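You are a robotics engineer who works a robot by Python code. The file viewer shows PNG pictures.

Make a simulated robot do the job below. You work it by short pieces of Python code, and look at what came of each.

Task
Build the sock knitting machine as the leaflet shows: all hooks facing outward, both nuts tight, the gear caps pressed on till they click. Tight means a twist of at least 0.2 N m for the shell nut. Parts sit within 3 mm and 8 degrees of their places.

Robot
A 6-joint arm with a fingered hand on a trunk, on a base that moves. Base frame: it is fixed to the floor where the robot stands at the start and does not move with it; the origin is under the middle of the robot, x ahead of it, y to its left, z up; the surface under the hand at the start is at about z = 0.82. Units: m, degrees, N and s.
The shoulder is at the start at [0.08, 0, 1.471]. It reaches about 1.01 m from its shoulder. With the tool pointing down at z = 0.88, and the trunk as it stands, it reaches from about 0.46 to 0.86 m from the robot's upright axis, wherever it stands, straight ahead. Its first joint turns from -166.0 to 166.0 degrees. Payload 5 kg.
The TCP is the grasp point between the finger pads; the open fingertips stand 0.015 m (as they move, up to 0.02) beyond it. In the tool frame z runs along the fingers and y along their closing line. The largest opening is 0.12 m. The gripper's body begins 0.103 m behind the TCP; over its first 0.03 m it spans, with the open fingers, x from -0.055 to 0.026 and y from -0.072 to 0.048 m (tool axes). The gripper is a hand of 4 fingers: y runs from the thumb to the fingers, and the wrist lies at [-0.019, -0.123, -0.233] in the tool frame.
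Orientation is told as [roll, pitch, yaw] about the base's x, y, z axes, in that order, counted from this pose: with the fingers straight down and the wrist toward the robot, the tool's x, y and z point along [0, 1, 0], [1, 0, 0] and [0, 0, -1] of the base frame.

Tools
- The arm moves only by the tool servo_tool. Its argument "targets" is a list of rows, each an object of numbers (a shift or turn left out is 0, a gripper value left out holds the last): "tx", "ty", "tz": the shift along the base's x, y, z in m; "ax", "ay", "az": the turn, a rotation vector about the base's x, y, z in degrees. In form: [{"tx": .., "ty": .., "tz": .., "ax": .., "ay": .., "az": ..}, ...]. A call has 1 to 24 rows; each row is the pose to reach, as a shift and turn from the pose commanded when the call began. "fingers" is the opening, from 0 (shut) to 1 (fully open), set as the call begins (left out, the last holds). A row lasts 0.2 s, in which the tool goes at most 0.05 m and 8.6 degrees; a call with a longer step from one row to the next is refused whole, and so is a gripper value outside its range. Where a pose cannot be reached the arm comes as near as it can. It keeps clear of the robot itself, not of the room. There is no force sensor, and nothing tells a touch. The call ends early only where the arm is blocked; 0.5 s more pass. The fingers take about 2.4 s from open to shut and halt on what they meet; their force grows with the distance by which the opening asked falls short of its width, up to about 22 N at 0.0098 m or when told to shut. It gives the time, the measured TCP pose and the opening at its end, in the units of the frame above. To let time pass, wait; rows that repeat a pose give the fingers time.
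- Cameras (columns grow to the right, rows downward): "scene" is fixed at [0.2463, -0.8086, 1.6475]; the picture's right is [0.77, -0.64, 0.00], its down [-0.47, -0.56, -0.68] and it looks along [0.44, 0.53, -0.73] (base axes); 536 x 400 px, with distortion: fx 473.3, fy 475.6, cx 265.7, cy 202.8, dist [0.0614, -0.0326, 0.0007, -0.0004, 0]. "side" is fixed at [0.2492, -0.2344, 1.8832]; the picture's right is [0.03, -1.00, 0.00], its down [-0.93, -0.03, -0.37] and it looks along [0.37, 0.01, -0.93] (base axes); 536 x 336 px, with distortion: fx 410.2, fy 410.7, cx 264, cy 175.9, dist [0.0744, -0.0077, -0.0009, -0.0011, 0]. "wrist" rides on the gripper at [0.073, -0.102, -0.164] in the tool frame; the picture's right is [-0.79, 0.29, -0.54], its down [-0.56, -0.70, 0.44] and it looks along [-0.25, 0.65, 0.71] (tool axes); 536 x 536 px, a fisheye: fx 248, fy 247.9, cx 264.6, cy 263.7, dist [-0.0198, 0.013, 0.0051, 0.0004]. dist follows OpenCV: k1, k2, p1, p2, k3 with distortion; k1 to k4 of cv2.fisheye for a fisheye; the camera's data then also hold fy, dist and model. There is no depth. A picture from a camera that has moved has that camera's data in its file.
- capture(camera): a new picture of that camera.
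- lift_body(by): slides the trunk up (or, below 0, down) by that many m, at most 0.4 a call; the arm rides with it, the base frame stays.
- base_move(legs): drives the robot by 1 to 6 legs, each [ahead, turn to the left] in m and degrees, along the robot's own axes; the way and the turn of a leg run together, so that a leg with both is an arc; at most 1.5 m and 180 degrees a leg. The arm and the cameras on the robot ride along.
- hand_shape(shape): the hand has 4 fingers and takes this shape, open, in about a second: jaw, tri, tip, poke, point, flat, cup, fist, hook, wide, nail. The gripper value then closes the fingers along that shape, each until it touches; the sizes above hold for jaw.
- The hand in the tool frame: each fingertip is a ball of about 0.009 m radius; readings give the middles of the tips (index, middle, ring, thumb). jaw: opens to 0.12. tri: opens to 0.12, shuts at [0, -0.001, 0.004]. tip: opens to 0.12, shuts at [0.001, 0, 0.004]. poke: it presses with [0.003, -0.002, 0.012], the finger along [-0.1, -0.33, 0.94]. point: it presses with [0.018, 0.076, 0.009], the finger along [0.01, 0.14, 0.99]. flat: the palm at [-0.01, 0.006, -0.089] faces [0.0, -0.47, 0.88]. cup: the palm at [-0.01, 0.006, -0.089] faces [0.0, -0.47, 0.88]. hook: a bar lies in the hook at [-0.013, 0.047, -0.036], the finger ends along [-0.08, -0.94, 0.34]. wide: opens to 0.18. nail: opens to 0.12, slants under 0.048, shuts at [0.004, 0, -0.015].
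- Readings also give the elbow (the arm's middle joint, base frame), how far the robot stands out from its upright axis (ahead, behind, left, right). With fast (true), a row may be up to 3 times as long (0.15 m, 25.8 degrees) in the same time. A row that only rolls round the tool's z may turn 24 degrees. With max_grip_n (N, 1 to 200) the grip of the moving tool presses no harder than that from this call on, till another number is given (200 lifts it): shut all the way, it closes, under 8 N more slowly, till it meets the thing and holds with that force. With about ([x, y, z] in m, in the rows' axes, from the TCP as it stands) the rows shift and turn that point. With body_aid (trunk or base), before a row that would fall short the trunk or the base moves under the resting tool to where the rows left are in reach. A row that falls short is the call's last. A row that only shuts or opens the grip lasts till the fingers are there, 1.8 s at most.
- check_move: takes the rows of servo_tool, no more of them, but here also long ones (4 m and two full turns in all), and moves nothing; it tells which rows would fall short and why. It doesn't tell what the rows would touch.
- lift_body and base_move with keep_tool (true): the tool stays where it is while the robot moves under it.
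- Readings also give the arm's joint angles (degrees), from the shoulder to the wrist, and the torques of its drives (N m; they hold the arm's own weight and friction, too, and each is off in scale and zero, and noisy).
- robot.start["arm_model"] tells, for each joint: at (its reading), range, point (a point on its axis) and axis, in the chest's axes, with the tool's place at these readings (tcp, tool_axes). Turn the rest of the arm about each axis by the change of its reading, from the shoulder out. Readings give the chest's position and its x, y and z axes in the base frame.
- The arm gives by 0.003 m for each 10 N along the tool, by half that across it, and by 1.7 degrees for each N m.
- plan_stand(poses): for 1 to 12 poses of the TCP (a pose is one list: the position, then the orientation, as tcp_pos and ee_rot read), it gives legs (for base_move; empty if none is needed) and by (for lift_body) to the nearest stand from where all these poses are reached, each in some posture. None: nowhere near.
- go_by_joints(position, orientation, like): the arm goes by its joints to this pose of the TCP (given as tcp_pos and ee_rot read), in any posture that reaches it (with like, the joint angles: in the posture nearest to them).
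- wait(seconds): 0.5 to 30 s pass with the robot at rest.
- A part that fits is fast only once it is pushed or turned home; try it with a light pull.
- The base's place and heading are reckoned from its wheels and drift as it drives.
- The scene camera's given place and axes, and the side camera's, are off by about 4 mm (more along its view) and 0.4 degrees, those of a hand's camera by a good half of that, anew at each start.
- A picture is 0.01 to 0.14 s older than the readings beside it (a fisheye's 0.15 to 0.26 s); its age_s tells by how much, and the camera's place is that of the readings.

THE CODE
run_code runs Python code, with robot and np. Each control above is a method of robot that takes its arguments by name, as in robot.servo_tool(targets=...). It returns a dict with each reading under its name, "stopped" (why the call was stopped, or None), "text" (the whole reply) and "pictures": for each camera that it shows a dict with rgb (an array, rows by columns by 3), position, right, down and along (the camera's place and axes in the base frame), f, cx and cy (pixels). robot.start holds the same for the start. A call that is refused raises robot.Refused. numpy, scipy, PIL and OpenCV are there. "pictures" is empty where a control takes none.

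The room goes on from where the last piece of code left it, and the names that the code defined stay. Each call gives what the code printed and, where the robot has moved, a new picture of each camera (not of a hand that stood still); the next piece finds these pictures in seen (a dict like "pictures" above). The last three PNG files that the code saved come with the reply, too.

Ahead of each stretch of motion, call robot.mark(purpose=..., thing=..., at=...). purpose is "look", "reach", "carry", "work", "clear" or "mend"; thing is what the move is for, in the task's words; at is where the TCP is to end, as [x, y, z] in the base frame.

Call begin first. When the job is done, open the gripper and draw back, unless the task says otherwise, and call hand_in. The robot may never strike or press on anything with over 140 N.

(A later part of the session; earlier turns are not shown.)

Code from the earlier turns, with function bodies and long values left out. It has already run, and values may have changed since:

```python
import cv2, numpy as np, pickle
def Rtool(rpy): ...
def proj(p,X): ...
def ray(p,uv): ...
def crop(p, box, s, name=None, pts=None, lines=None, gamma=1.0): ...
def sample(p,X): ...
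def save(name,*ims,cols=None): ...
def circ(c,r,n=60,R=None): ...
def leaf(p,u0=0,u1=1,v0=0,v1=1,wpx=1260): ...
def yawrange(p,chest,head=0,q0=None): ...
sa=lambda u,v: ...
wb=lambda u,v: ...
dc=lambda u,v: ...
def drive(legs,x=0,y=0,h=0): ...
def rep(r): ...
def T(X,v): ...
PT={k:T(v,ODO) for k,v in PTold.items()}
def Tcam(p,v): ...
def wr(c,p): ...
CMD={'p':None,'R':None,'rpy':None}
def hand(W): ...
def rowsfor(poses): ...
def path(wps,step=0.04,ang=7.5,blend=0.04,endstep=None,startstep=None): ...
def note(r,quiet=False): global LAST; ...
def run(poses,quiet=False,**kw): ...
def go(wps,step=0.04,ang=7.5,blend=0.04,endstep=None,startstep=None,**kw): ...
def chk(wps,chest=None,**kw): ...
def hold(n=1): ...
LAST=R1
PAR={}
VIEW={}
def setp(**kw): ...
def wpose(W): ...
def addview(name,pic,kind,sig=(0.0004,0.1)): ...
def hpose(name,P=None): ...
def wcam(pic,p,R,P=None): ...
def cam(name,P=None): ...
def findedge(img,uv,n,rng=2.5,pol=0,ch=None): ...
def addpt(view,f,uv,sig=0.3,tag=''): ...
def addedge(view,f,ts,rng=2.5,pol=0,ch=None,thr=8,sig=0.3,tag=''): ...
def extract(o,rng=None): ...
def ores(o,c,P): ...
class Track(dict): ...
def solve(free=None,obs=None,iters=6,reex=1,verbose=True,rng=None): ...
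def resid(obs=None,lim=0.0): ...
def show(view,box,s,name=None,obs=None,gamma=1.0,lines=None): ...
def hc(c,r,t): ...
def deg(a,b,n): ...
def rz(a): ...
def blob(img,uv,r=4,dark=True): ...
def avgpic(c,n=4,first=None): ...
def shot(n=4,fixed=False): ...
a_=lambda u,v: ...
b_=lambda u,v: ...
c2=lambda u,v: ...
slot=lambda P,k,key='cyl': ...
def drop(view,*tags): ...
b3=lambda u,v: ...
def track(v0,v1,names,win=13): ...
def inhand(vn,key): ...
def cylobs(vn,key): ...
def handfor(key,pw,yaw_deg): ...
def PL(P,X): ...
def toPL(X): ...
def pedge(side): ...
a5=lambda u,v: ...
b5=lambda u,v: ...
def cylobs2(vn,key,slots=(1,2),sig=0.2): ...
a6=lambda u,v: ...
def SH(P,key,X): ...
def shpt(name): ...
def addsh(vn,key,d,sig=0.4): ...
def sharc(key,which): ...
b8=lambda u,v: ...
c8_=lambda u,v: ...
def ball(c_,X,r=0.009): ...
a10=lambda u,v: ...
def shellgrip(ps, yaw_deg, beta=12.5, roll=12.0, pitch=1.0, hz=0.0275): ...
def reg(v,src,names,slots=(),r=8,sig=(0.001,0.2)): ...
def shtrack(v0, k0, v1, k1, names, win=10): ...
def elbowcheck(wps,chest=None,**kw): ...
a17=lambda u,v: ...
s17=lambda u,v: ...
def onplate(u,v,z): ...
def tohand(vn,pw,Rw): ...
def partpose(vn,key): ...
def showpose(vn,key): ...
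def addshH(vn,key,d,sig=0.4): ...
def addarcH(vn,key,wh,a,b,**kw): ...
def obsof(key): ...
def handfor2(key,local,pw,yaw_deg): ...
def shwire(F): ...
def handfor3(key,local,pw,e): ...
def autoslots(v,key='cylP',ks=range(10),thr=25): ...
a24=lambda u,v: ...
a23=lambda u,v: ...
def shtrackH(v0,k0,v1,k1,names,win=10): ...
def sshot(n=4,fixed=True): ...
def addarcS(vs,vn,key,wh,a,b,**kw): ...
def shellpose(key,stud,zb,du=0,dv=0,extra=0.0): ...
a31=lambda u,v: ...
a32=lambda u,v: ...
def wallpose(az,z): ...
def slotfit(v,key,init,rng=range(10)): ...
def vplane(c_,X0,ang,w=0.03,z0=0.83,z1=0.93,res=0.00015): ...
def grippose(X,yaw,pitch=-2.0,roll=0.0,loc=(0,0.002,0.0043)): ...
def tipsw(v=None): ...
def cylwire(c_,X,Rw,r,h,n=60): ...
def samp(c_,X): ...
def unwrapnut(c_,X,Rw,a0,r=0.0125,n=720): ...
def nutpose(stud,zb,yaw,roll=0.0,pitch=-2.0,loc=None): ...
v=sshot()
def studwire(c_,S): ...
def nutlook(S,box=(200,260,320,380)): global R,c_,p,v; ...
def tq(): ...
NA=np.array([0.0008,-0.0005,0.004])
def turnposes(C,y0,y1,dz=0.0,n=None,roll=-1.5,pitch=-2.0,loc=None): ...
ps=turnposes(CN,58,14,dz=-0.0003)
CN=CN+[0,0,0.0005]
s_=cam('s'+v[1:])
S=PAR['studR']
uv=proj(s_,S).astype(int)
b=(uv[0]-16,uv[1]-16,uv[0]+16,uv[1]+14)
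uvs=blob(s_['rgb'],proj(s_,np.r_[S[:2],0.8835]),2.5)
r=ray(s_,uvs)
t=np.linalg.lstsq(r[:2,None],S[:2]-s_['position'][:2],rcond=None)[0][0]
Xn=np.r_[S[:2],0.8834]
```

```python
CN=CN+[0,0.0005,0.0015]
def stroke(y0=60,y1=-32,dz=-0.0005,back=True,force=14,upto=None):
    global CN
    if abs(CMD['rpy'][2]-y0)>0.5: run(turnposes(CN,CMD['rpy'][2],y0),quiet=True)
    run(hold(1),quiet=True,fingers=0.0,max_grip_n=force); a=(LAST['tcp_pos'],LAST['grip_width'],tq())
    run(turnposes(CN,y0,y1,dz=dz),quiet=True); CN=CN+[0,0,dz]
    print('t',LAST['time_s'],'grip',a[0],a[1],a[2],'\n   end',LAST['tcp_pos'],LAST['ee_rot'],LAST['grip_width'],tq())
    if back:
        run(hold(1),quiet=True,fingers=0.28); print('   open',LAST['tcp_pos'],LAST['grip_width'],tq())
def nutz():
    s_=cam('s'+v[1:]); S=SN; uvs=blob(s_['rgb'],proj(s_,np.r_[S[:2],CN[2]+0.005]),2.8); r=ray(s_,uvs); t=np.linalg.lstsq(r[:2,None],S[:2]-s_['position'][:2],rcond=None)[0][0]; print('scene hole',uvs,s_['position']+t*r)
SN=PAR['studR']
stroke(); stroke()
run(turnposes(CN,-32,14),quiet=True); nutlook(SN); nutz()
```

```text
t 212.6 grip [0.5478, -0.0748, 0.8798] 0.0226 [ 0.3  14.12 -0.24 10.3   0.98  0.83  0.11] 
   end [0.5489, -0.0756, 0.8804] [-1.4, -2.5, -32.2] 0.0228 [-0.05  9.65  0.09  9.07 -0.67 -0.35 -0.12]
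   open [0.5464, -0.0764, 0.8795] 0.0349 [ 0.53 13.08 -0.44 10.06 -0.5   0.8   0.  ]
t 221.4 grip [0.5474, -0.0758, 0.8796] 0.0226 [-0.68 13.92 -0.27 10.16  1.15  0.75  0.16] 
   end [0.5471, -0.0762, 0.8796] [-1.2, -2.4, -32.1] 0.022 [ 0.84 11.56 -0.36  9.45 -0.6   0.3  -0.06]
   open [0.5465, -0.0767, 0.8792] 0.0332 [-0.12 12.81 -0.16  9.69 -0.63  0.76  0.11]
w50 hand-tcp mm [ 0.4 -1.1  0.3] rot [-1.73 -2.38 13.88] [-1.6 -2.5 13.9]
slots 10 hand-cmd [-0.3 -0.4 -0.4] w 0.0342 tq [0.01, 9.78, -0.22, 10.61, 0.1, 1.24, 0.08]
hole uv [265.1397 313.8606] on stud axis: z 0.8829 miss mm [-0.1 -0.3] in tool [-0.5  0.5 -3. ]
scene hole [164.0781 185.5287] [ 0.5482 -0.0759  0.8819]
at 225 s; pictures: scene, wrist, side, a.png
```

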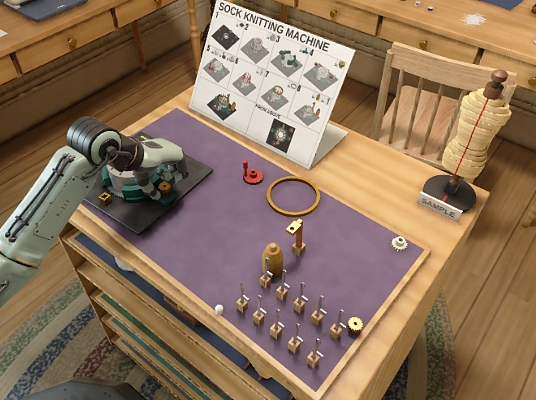

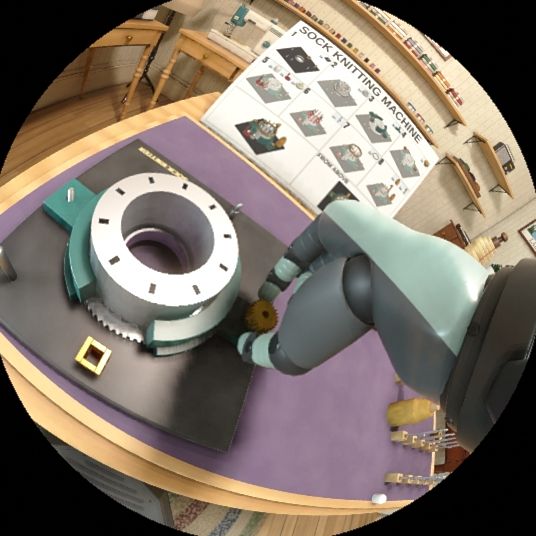

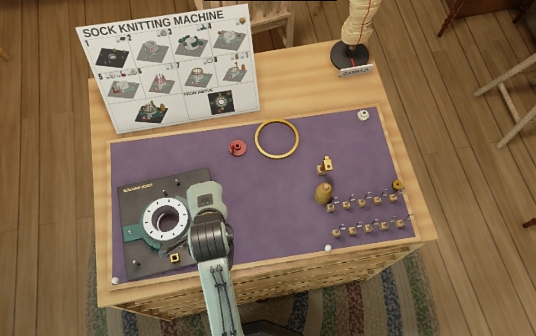

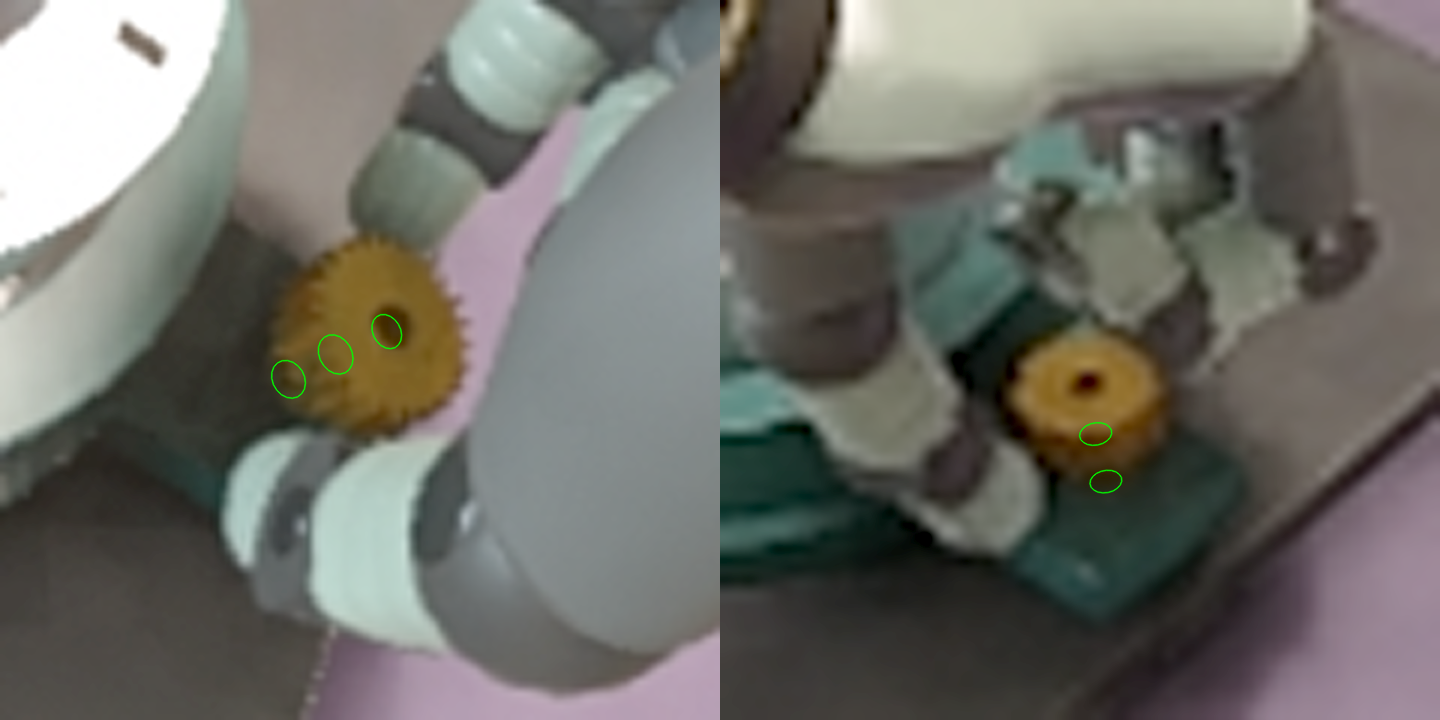

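```python
for vv in ('s47','s49','s50'):
    s_=cam(vv); uvs=blob(s_['rgb'],proj(s_,np.r_[SN[:2],0.8825]),2.8); r=ray(s_,uvs); t=np.linalg.lstsq(r[:2,None],SN[:2]-s_['position'][:2],rcond=None)[0][0]; print(vv,uvs,s_['position']+t*r)
s_=cam('s50'); XB=PAR['nutB']; uv=proj(s_,XB).astype(int); b=(uv[0]-16,uv[1]-13,uv[0]+16,uv[1]+19)
ims=[crop(s_,b,20,gamma=0.6),crop(s_,b,20,gamma=0.6,lines=cylwire(s_,XB,np.eye(3),0.0132,0.0105)+[proj(s_,circ(XB-[0,0,0.019],0.0085))])]
w_=cam('w43'); uv=proj(w_,XB).astype(int); b=(uv[0]-16,uv[1]-13,uv[0]+16,uv[1]+19)
ims+=[crop(w_,b,20,gamma=0.6),crop(w_,b,20,gamma=0.6,lines=cylwire(w_,XB,np.eye(3),0.0132,0.0105)+[proj(w_,circ(XB-[0,0,0.019],0.0085))])]
save('a.png',*ims,cols=2)
# best leaflet views
best=[]
for k in VIEW:
    if VIEW[k]['kind']=='W':
        c=cam(k); X=0.85*PAR['LTR']+0.15*PAR['LTL']; X=0.75*X+0.25*(0.85*PAR['LBR']+0.15*PAR['LBL']); uv=proj(c,X); d=np.linalg.norm(X-c['position'])
        if np.hypot(*(uv-267))<230: best.append((round(d,3),k,uv.round()))
print(sorted(best,key=lambda a:a[0])[:10])
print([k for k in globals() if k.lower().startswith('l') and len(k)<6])
```

```text
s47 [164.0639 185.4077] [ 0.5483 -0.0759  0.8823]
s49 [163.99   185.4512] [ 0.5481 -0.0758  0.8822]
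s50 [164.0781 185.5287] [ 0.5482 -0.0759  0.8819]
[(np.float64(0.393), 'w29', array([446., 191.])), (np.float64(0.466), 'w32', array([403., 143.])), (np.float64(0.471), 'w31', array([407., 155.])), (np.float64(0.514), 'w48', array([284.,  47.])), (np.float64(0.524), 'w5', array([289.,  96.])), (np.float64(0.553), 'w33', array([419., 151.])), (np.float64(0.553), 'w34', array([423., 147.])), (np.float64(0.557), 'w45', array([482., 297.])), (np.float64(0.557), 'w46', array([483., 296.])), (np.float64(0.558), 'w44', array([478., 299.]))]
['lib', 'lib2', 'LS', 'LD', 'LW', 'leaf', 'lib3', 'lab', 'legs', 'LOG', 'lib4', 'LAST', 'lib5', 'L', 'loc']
at 225 s; pictures: a.png
```

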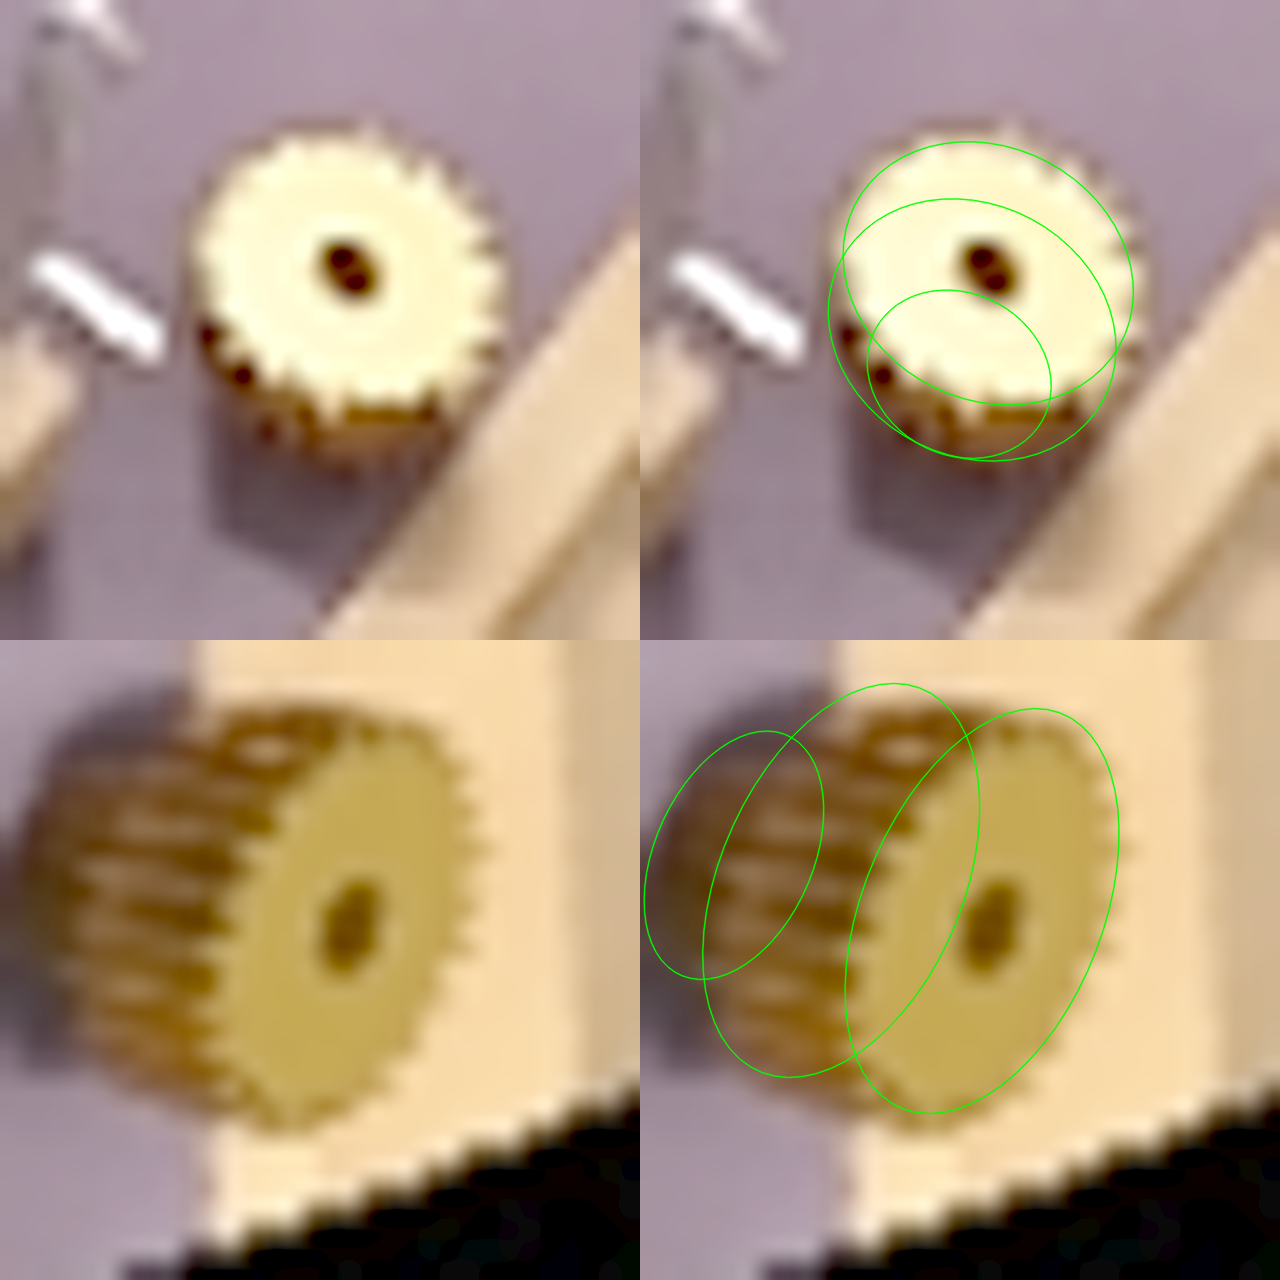

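```python
print(LAST['fingertips'], tq())
IT=np.array([0.0005,0.0265,0.0046])
def spinpose(S,a,z,r=0.0093,yaw=15):
    return grippose([S[0]+r*np.cos(np.radians(a)),S[1]+r*np.sin(np.radians(a)),z],yaw,-2.0,0.0,IT)
ZT=0.8824
t0=tq()
q1=spinpose(SN,15,ZT+0.009+0.003,r=0.008)
robot.mark(purpose='work',thing='first nut',at=q1[0].round(4).tolist())
run([(CMD['p']+[0,0,0.007],CMD['rpy']),(CMD['p']+[-0.002,0,0.015],q1[1]),(0.5*(CMD['p']+q1[0])+[0,0,0.011],q1[1]),(q1[0]+[0.002,0,0.002],q1[1]),q1])
t0=tq(); zf=ZT+0.009
for i in range(4):
    run([spinpose(SN,15,zf,r=0.008)],quiet=True); d=tq()-t0; print(round(zf,4),LAST['tcp_pos'],LAST['fingertips'][0],d.round(2))
    if d[1]<-2.0 and d[5]<-0.4: break
    zf-=0.001
```

```text
[[0.0007, 0.0258, 0.0044], [-0.0116, -0.0039, -0.0558], [-0.0328, -0.0083, -0.0652], [0.0, -0.0263, 0.0031]] [ 0.01  9.78 -0.22 10.61  0.1   1.24  0.08]
t 226.2 stop None tcp [0.5293, -0.0818, 0.8975] [-0.2, -2.3, 14.9] err mm [-0.7 -0.7 -0.6] w 0.0342 q [0.9, -6.8, 0.0, 129.1, 1.8, -83.1, -2.7] tq [0.56, 9.9, -0.33, 10.18, 0.29, 1.24, 0.0] chest z 1.385
  TEXT: ["joints allow a turn about the tool's z of: [70.0, -80.0]"]
0.8914 [0.5293, -0.0823, 0.8954] [0.0012, 0.0254, 0.005] [ 0.04 -2.83  0.28 -1.93 -0.02 -0.51 -0.01]
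at 227 s; pictures: scene, wrist, side
```

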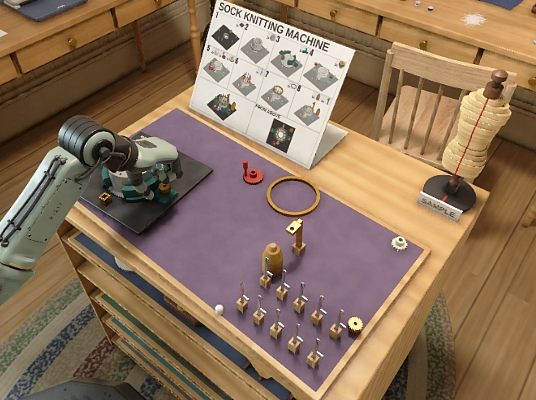

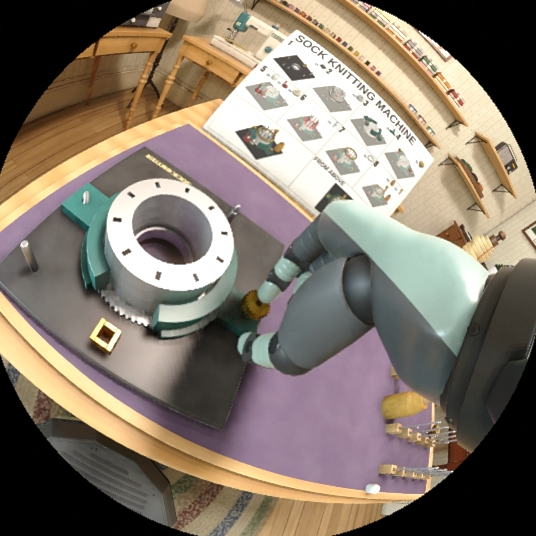

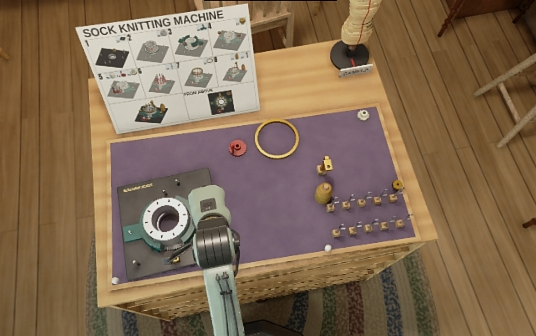

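```python
SA=15.0
def spin(turns,dz,per=8,r=0.0093):
    global SA,zf
    n=int(round(turns*per)); ps=[spinpose(SN,SA-360*turns*k/n,zf+dz*k/n,r) for k in range(1,n+1)]
    run(ps,quiet=True); SA-=360*turns; zf+=dz
    print('t',LAST['time_s'],'zf',round(zf,4),LAST['tcp_pos'],LAST['fingertips'][0],(tq()-t0).round(2))
spin(3,-0.0012)
v=sshot(); c_=cam(v); s_=cam('s'+v[1:]); uv=proj(s_,SN).astype(int); b=(uv[0]-16,uv[1]-16,uv[0]+16,uv[1]+14)
Xn=np.r_[SN[:2],0.8824]
save('a.png',crop(c_,(220,270,300,345),9,gamma=0.7,lines=cylwire(c_,Xn,np.eye(3),0.0132,0.0105)),crop(s_,b,24,gamma=0.6,lines=cylwire(s_,Xn,np.eye(3),0.0132,0.0105)))
print((tq()-t0).round(2))
```

```text
t 231.9 zf 0.8902 [0.5287, -0.0831, 0.8941] [0.0016, 0.0196, 0.0027] [-2.69  0.62  0.11 -1.45  0.96  0.66  0.22]
w51 hand-tcp mm [-0.2 -1.5  0.2] rot [-0.19 -1.88 14.73] [-0.1 -2.  14.7]
[-3.3   0.89  0.18 -1.44  0.79  0.9   0.26]
at 232 s; pictures: scene, wrist, side, a.png
```

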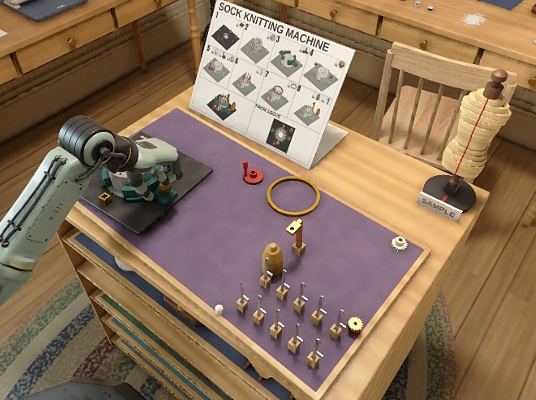

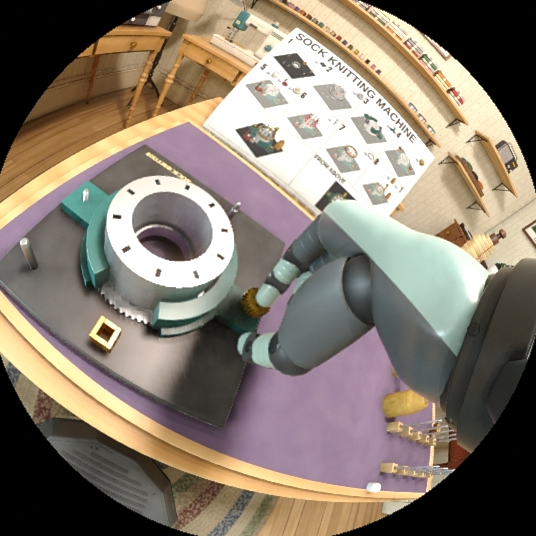

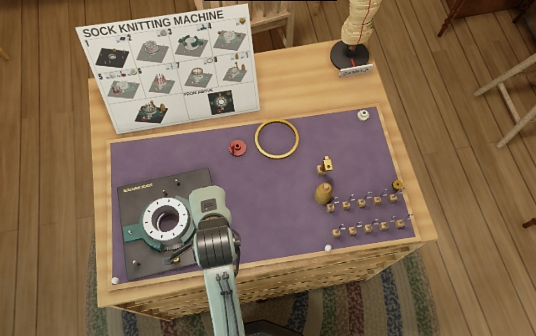

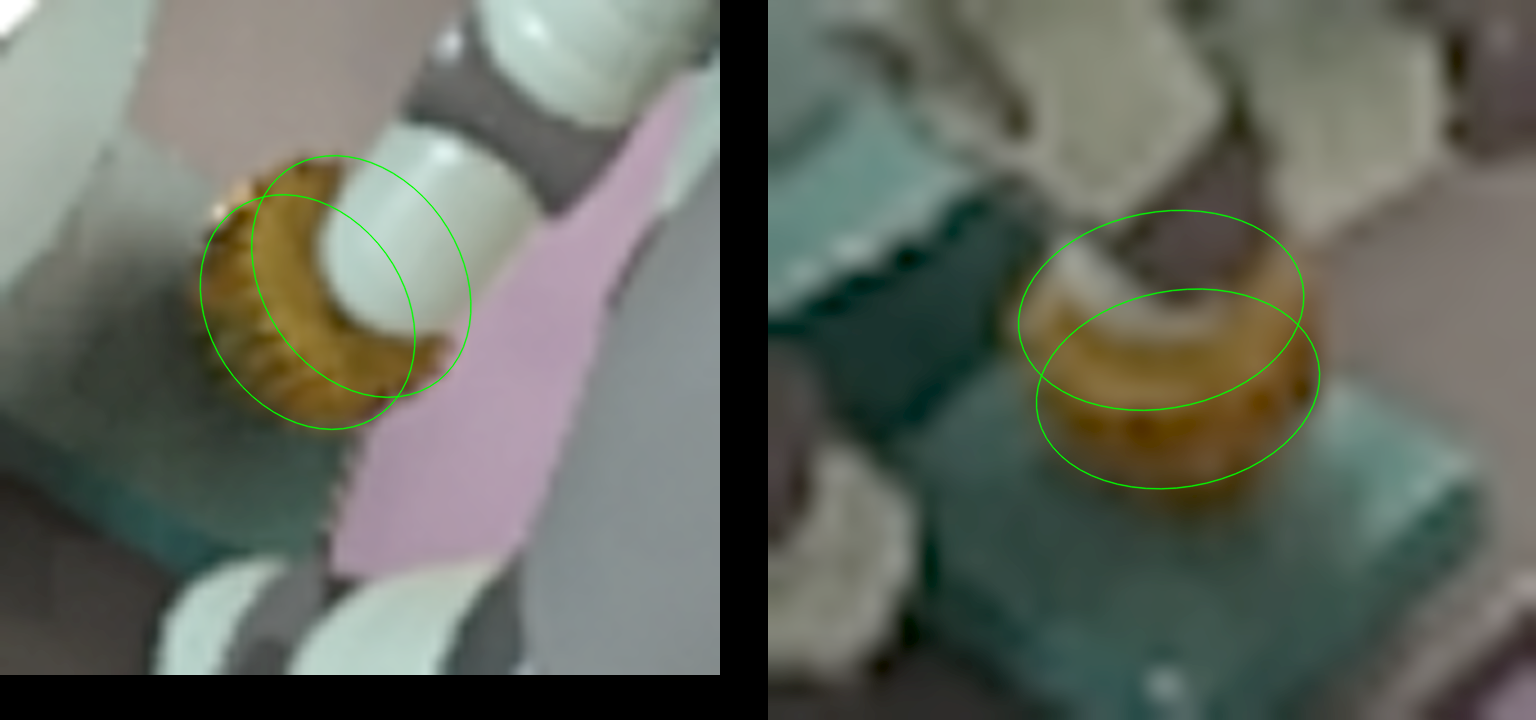

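```python
CN[2]=0.8768
g0=grippose(CN,58,-2,-1.5,NA)
robot.mark(purpose='work',thing='first nut',at=g0[0].round(4).tolist())
go([(CMD['p']+[0,0,0.006],CMD['rpy']),(grippose(CN+[0,0,0.021],40,-2,-1.5,NA)),(grippose(CN+[0,0,0.012],56,-2,-1.5,NA)),g0],step=0.012,ang=8,blend=0.005,endstep=0.004)
run(hold(1),fingers=0.0,max_grip_n=14); t1=tq(); p1=np.array(LAST['tcp_pos'])
run([(CMD['p']+[0,0,0.0025],CMD['rpy'].copy())]); print('pull',(tq()-t1).round(2),(np.array(LAST['tcp_pos'])-p1)*1e3)
nutlook(SN)
print((tq()-t1).round(2))
PT_=PT; 
for k in ('LTR','LTL','LBR','LBL'): PT[k]=PAR[k]
save('b.png',leaf(cam('w29'),0.72,1.0,0.1,0.45,700),leaf(cam('w48'),0.72,1.0,0.1,0.45,700),leaf(cam('w47'),0.1,0.45,0.65,1.0,700),leaf(cam('w48'),0.1,0.45,0.65,1.0,700),cols=2)
```

```text
t 234.6 stop None tcp [0.5475, -0.0755, 0.8819] [-1.8, -2.0, 57.9] err mm [-0.4 -0.7  1.1] w 0.0364 q [12.5, 2.6, 0.0, 116.0, 31.4, -93.4, -49.2] tq [-0.34, 12.97, -0.18, 10.16, 0.86, 0.74, 0.09] chest z 1.3853
  TEXT: ["joints allow a turn about the tool's z of: [120.0, -40.0]"]
t 236.1 stop None tcp [0.5472, -0.0761, 0.8795] [-1.6, -2.0, 57.8] err mm [-0.7 -1.3 -1.3] w 0.0198 q [12.5, 2.6, 0.0, 116.0, 31.3, -93.2, -49.1] tq [1.37, 13.26, -0.2, 10.31, 0.67, 0.48, 0.01] chest z 1.3853
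  TEXT: ["joints allow a turn about the tool's z of: [120.0, -40.0]"]
t 236.8 stop None tcp [0.5476, -0.0752, 0.8812] [-1.6, -2.0, 57.8] err mm [-0.3 -0.4 -2.1] w 0.0187 q [12.5, 2.6, 0.0, 116.2, 31.3, -93.4, -49.0] tq [1.68, 14.33, -0.09, 11.48, 0.91, 0.73, 0.02] chest z 1.3856
  TEXT: ["joints allow a turn about the tool's z of: [120.0, -40.0]"]
pull [0.31 1.07 0.11 1.17 0.24 0.25 0.01] [0.4 0.9 1.7]
w52 hand-tcp mm [ 0.4 -1.1 -0.9] rot [-1.82 -1.89 57.82] [-1.5 -2.  57.8]
slots 8 hand-cmd [-0.1 -0.7 -2.5] w 0.0187 tq [1.57, 14.45, -0.16, 11.04, 0.86, 0.67, 0.05]
hole uv [264.111  315.9835] on stud axis: z 0.8822 miss mm [ 0.3 -0.9] in tool [-1.  -0.8 -1.4]
[0.2  1.19 0.04 0.73 0.19 0.19 0.04]
at 237 s; pictures: scene, wrist, side, a.png, b.png
```

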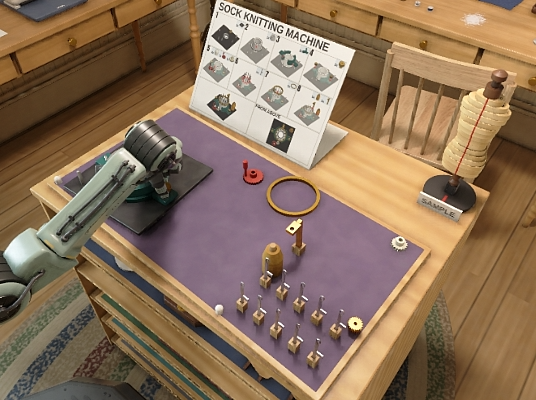

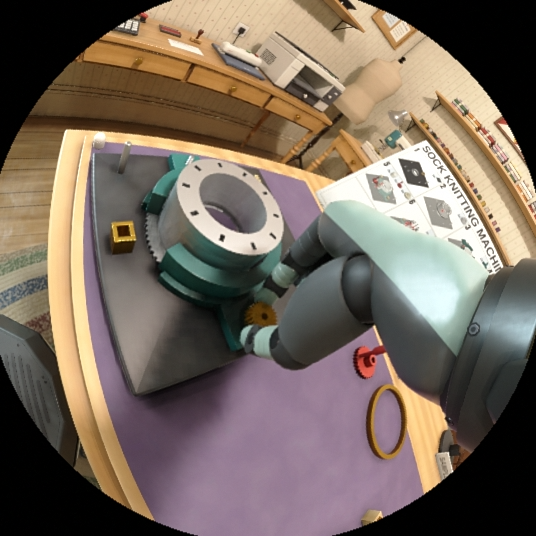

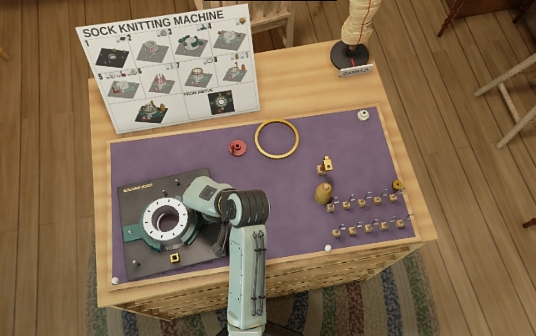

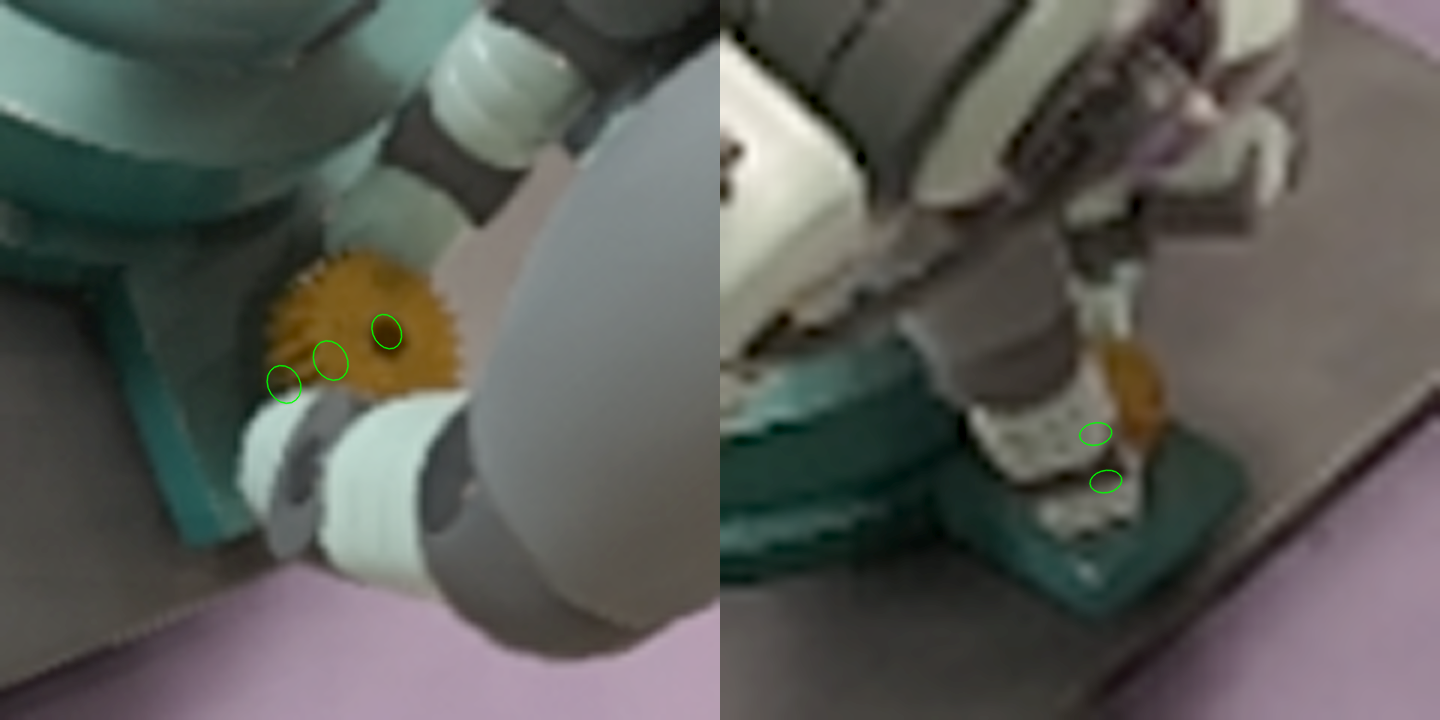

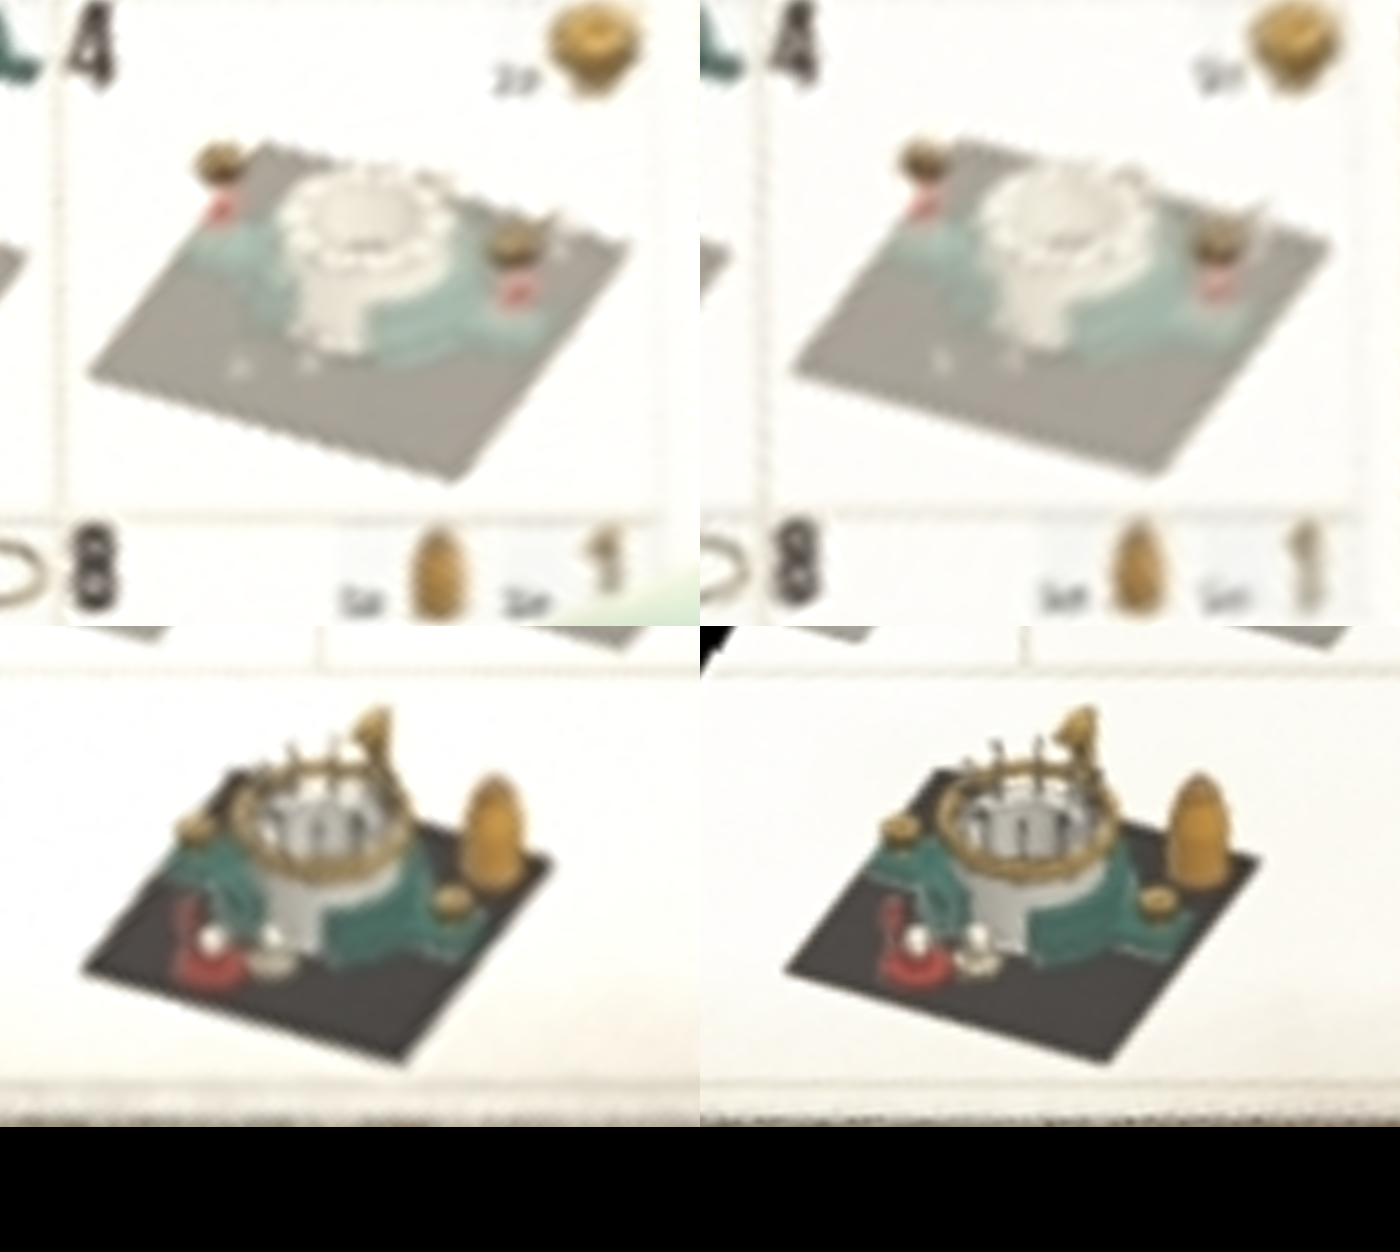

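```python
def leafX(u0,u1,v0,v1,wpx):
    W_=np.linalg.norm(PT['LTR']-PT['LTL']);H_=np.linalg.norm(PT['LTL']-PT['LBL'])
    u=np.linspace(u0,u1,wpx); v=np.linspace(v0,v1,int(wpx*H_*(v1-v0)/W_/(u1-u0)))
    U,V=np.meshgrid(u,v); U=U[...,None];V=V[...,None]
    return (1-V)*((1-U)*PT['LTL']+U*PT['LTR'])+V*((1-U)*PT['LBL']+U*PT['LBR'])
Xl=leafX(0.12,0.41,0.68,0.99,1200)
cand=[]
for k in VIEW:
    if VIEW[k]['kind']=='W':
        c=cam(k); q=proj(c,Xl[[0,0,-1,-1],[0,-1,-1,0]])
        if (np.hypot(*(q-267).T)<262).all():
            area=0.5*abs(np.dot(q[:,0],np.roll(q[:,1],1))-np.dot(q[:,1],np.roll(q[:,0],1))); cand.append((round(area),k))
cand.sort(reverse=True); print(cand[:14])
save('a.png',*[cv2.resize(sample(cam(k),Xl),None,fx=0.4,fy=0.4) for a,k in cand[:12]],cols=4)
```

```text
[(12028, 'w17'), (9120, 'w29'), (8392, 'w18'), (8118, 'w10'), (7206, 'w8'), (7045, 'w19'), (4172, 'w31'), (3990, 'w32'), (3799, 'w7'), (3757, 'w5'), (3634, 'w6'), (3619, 'w35'), (3520, 'w36'), (3319, 'w37')]
at 237 s; pictures: a.png
```

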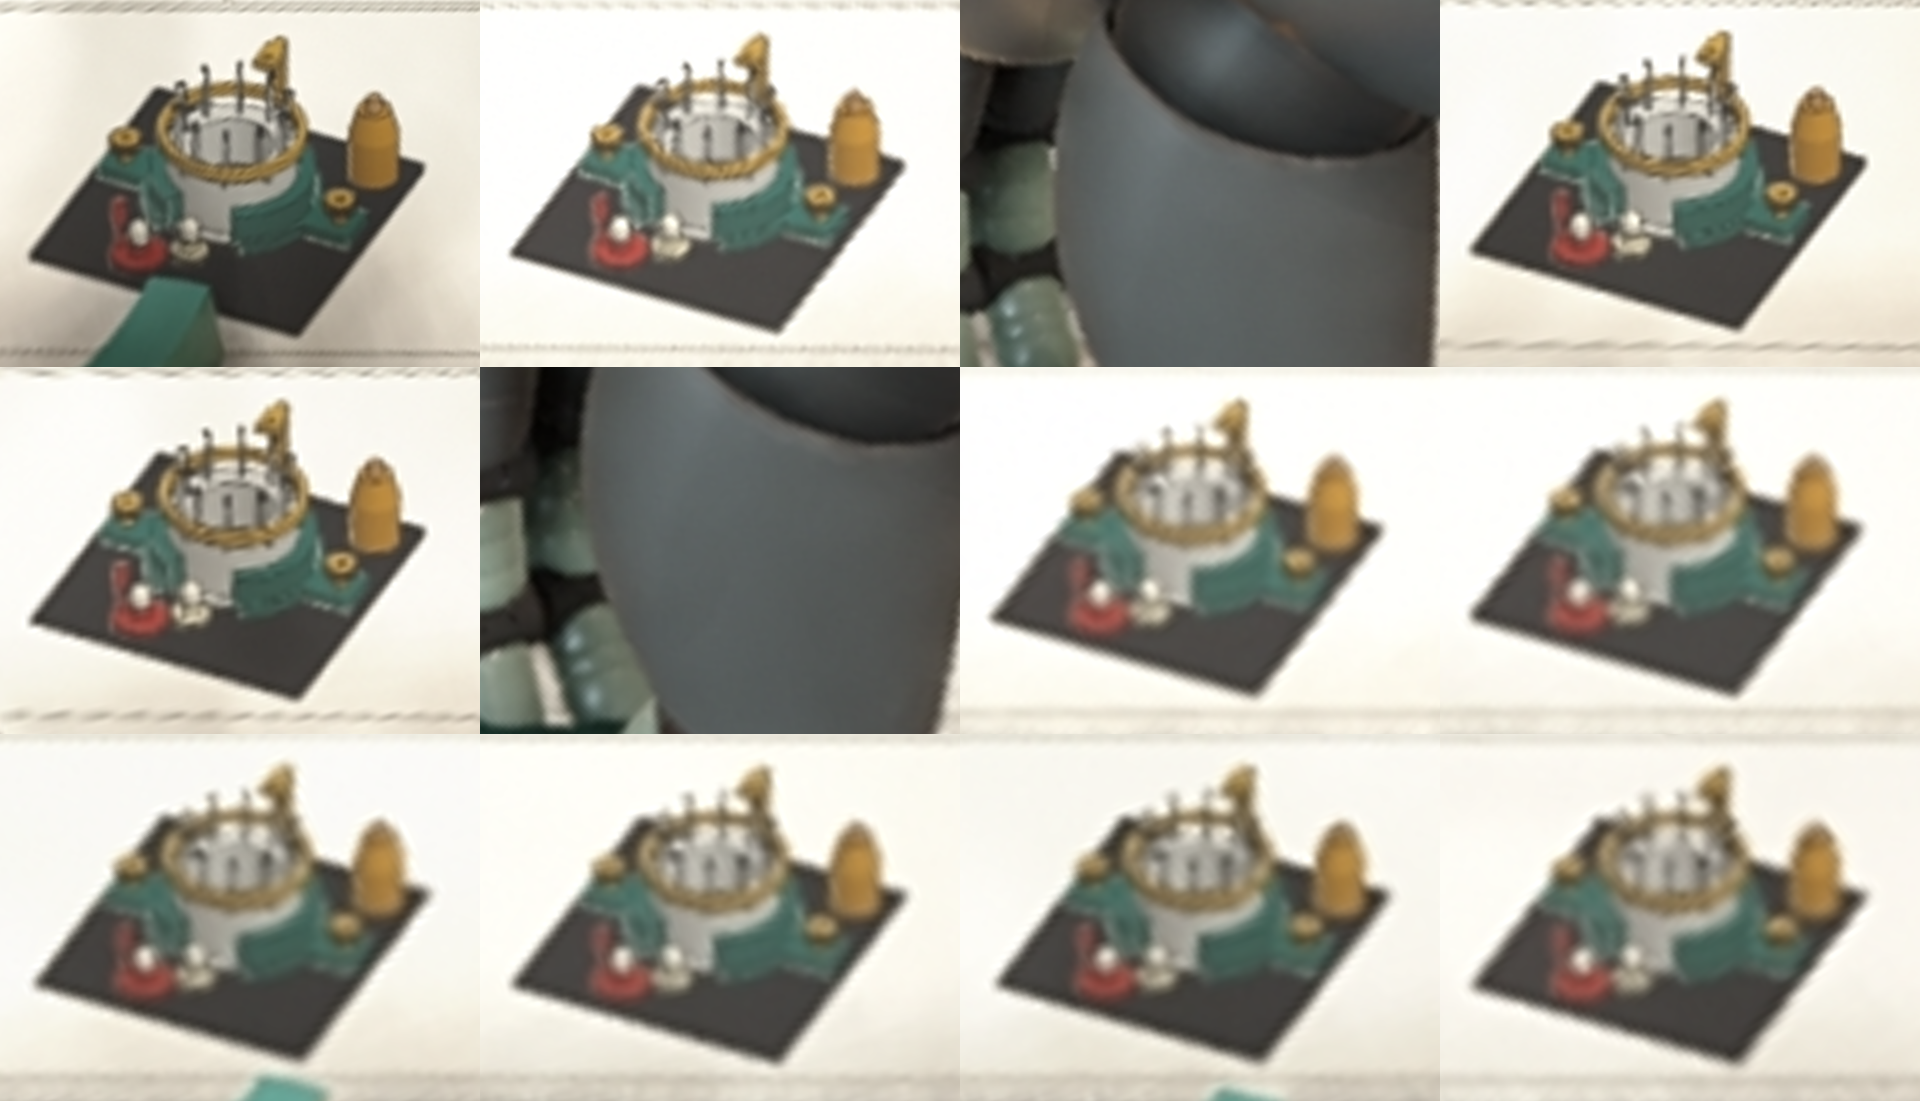

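```python
ref=sample(cam('w29'),Xl); acc=[ref.astype(float)]
g0_=cv2.cvtColor(ref,cv2.COLOR_RGB2GRAY).astype(np.float32)
for k in ('w17','w10','w8'):
    im=sample(cam(k),Xl); g=cv2.cvtColor(im,cv2.COLOR_RGB2GRAY).astype(np.float32); M=np.eye(2,3,dtype=np.float32)
    mask=np.ones(g.shape,np.uint8); mask[680:,:]=0; mask[:40]=0
    cc,M=cv2.findTransformECC(g0_,g,M,cv2.MOTION_AFFINE,(3,200,1e-6),mask,5); print(k,cc)
    acc.append(cv2.warpAffine(im,M,im.shape[1::-1],flags=cv2.INTER_CUBIC+cv2.WARP_INVERSE_MAP,borderMode=cv2.BORDER_REPLICATE).astype(float))
LF=np.mean(acc,0); LF=np.clip(LF+1.0*(LF-cv2.GaussianBlur(LF,(0,0),7)),0,255).astype(np.uint8)
save('a.png',cv2.resize(LF,None,fx=1.4,fy=1.4))
```

```text
w17 0.9915733331863057
w10 0.9967689840145127
w8 0.9950121937513854
at 237 s; pictures: a.png
```

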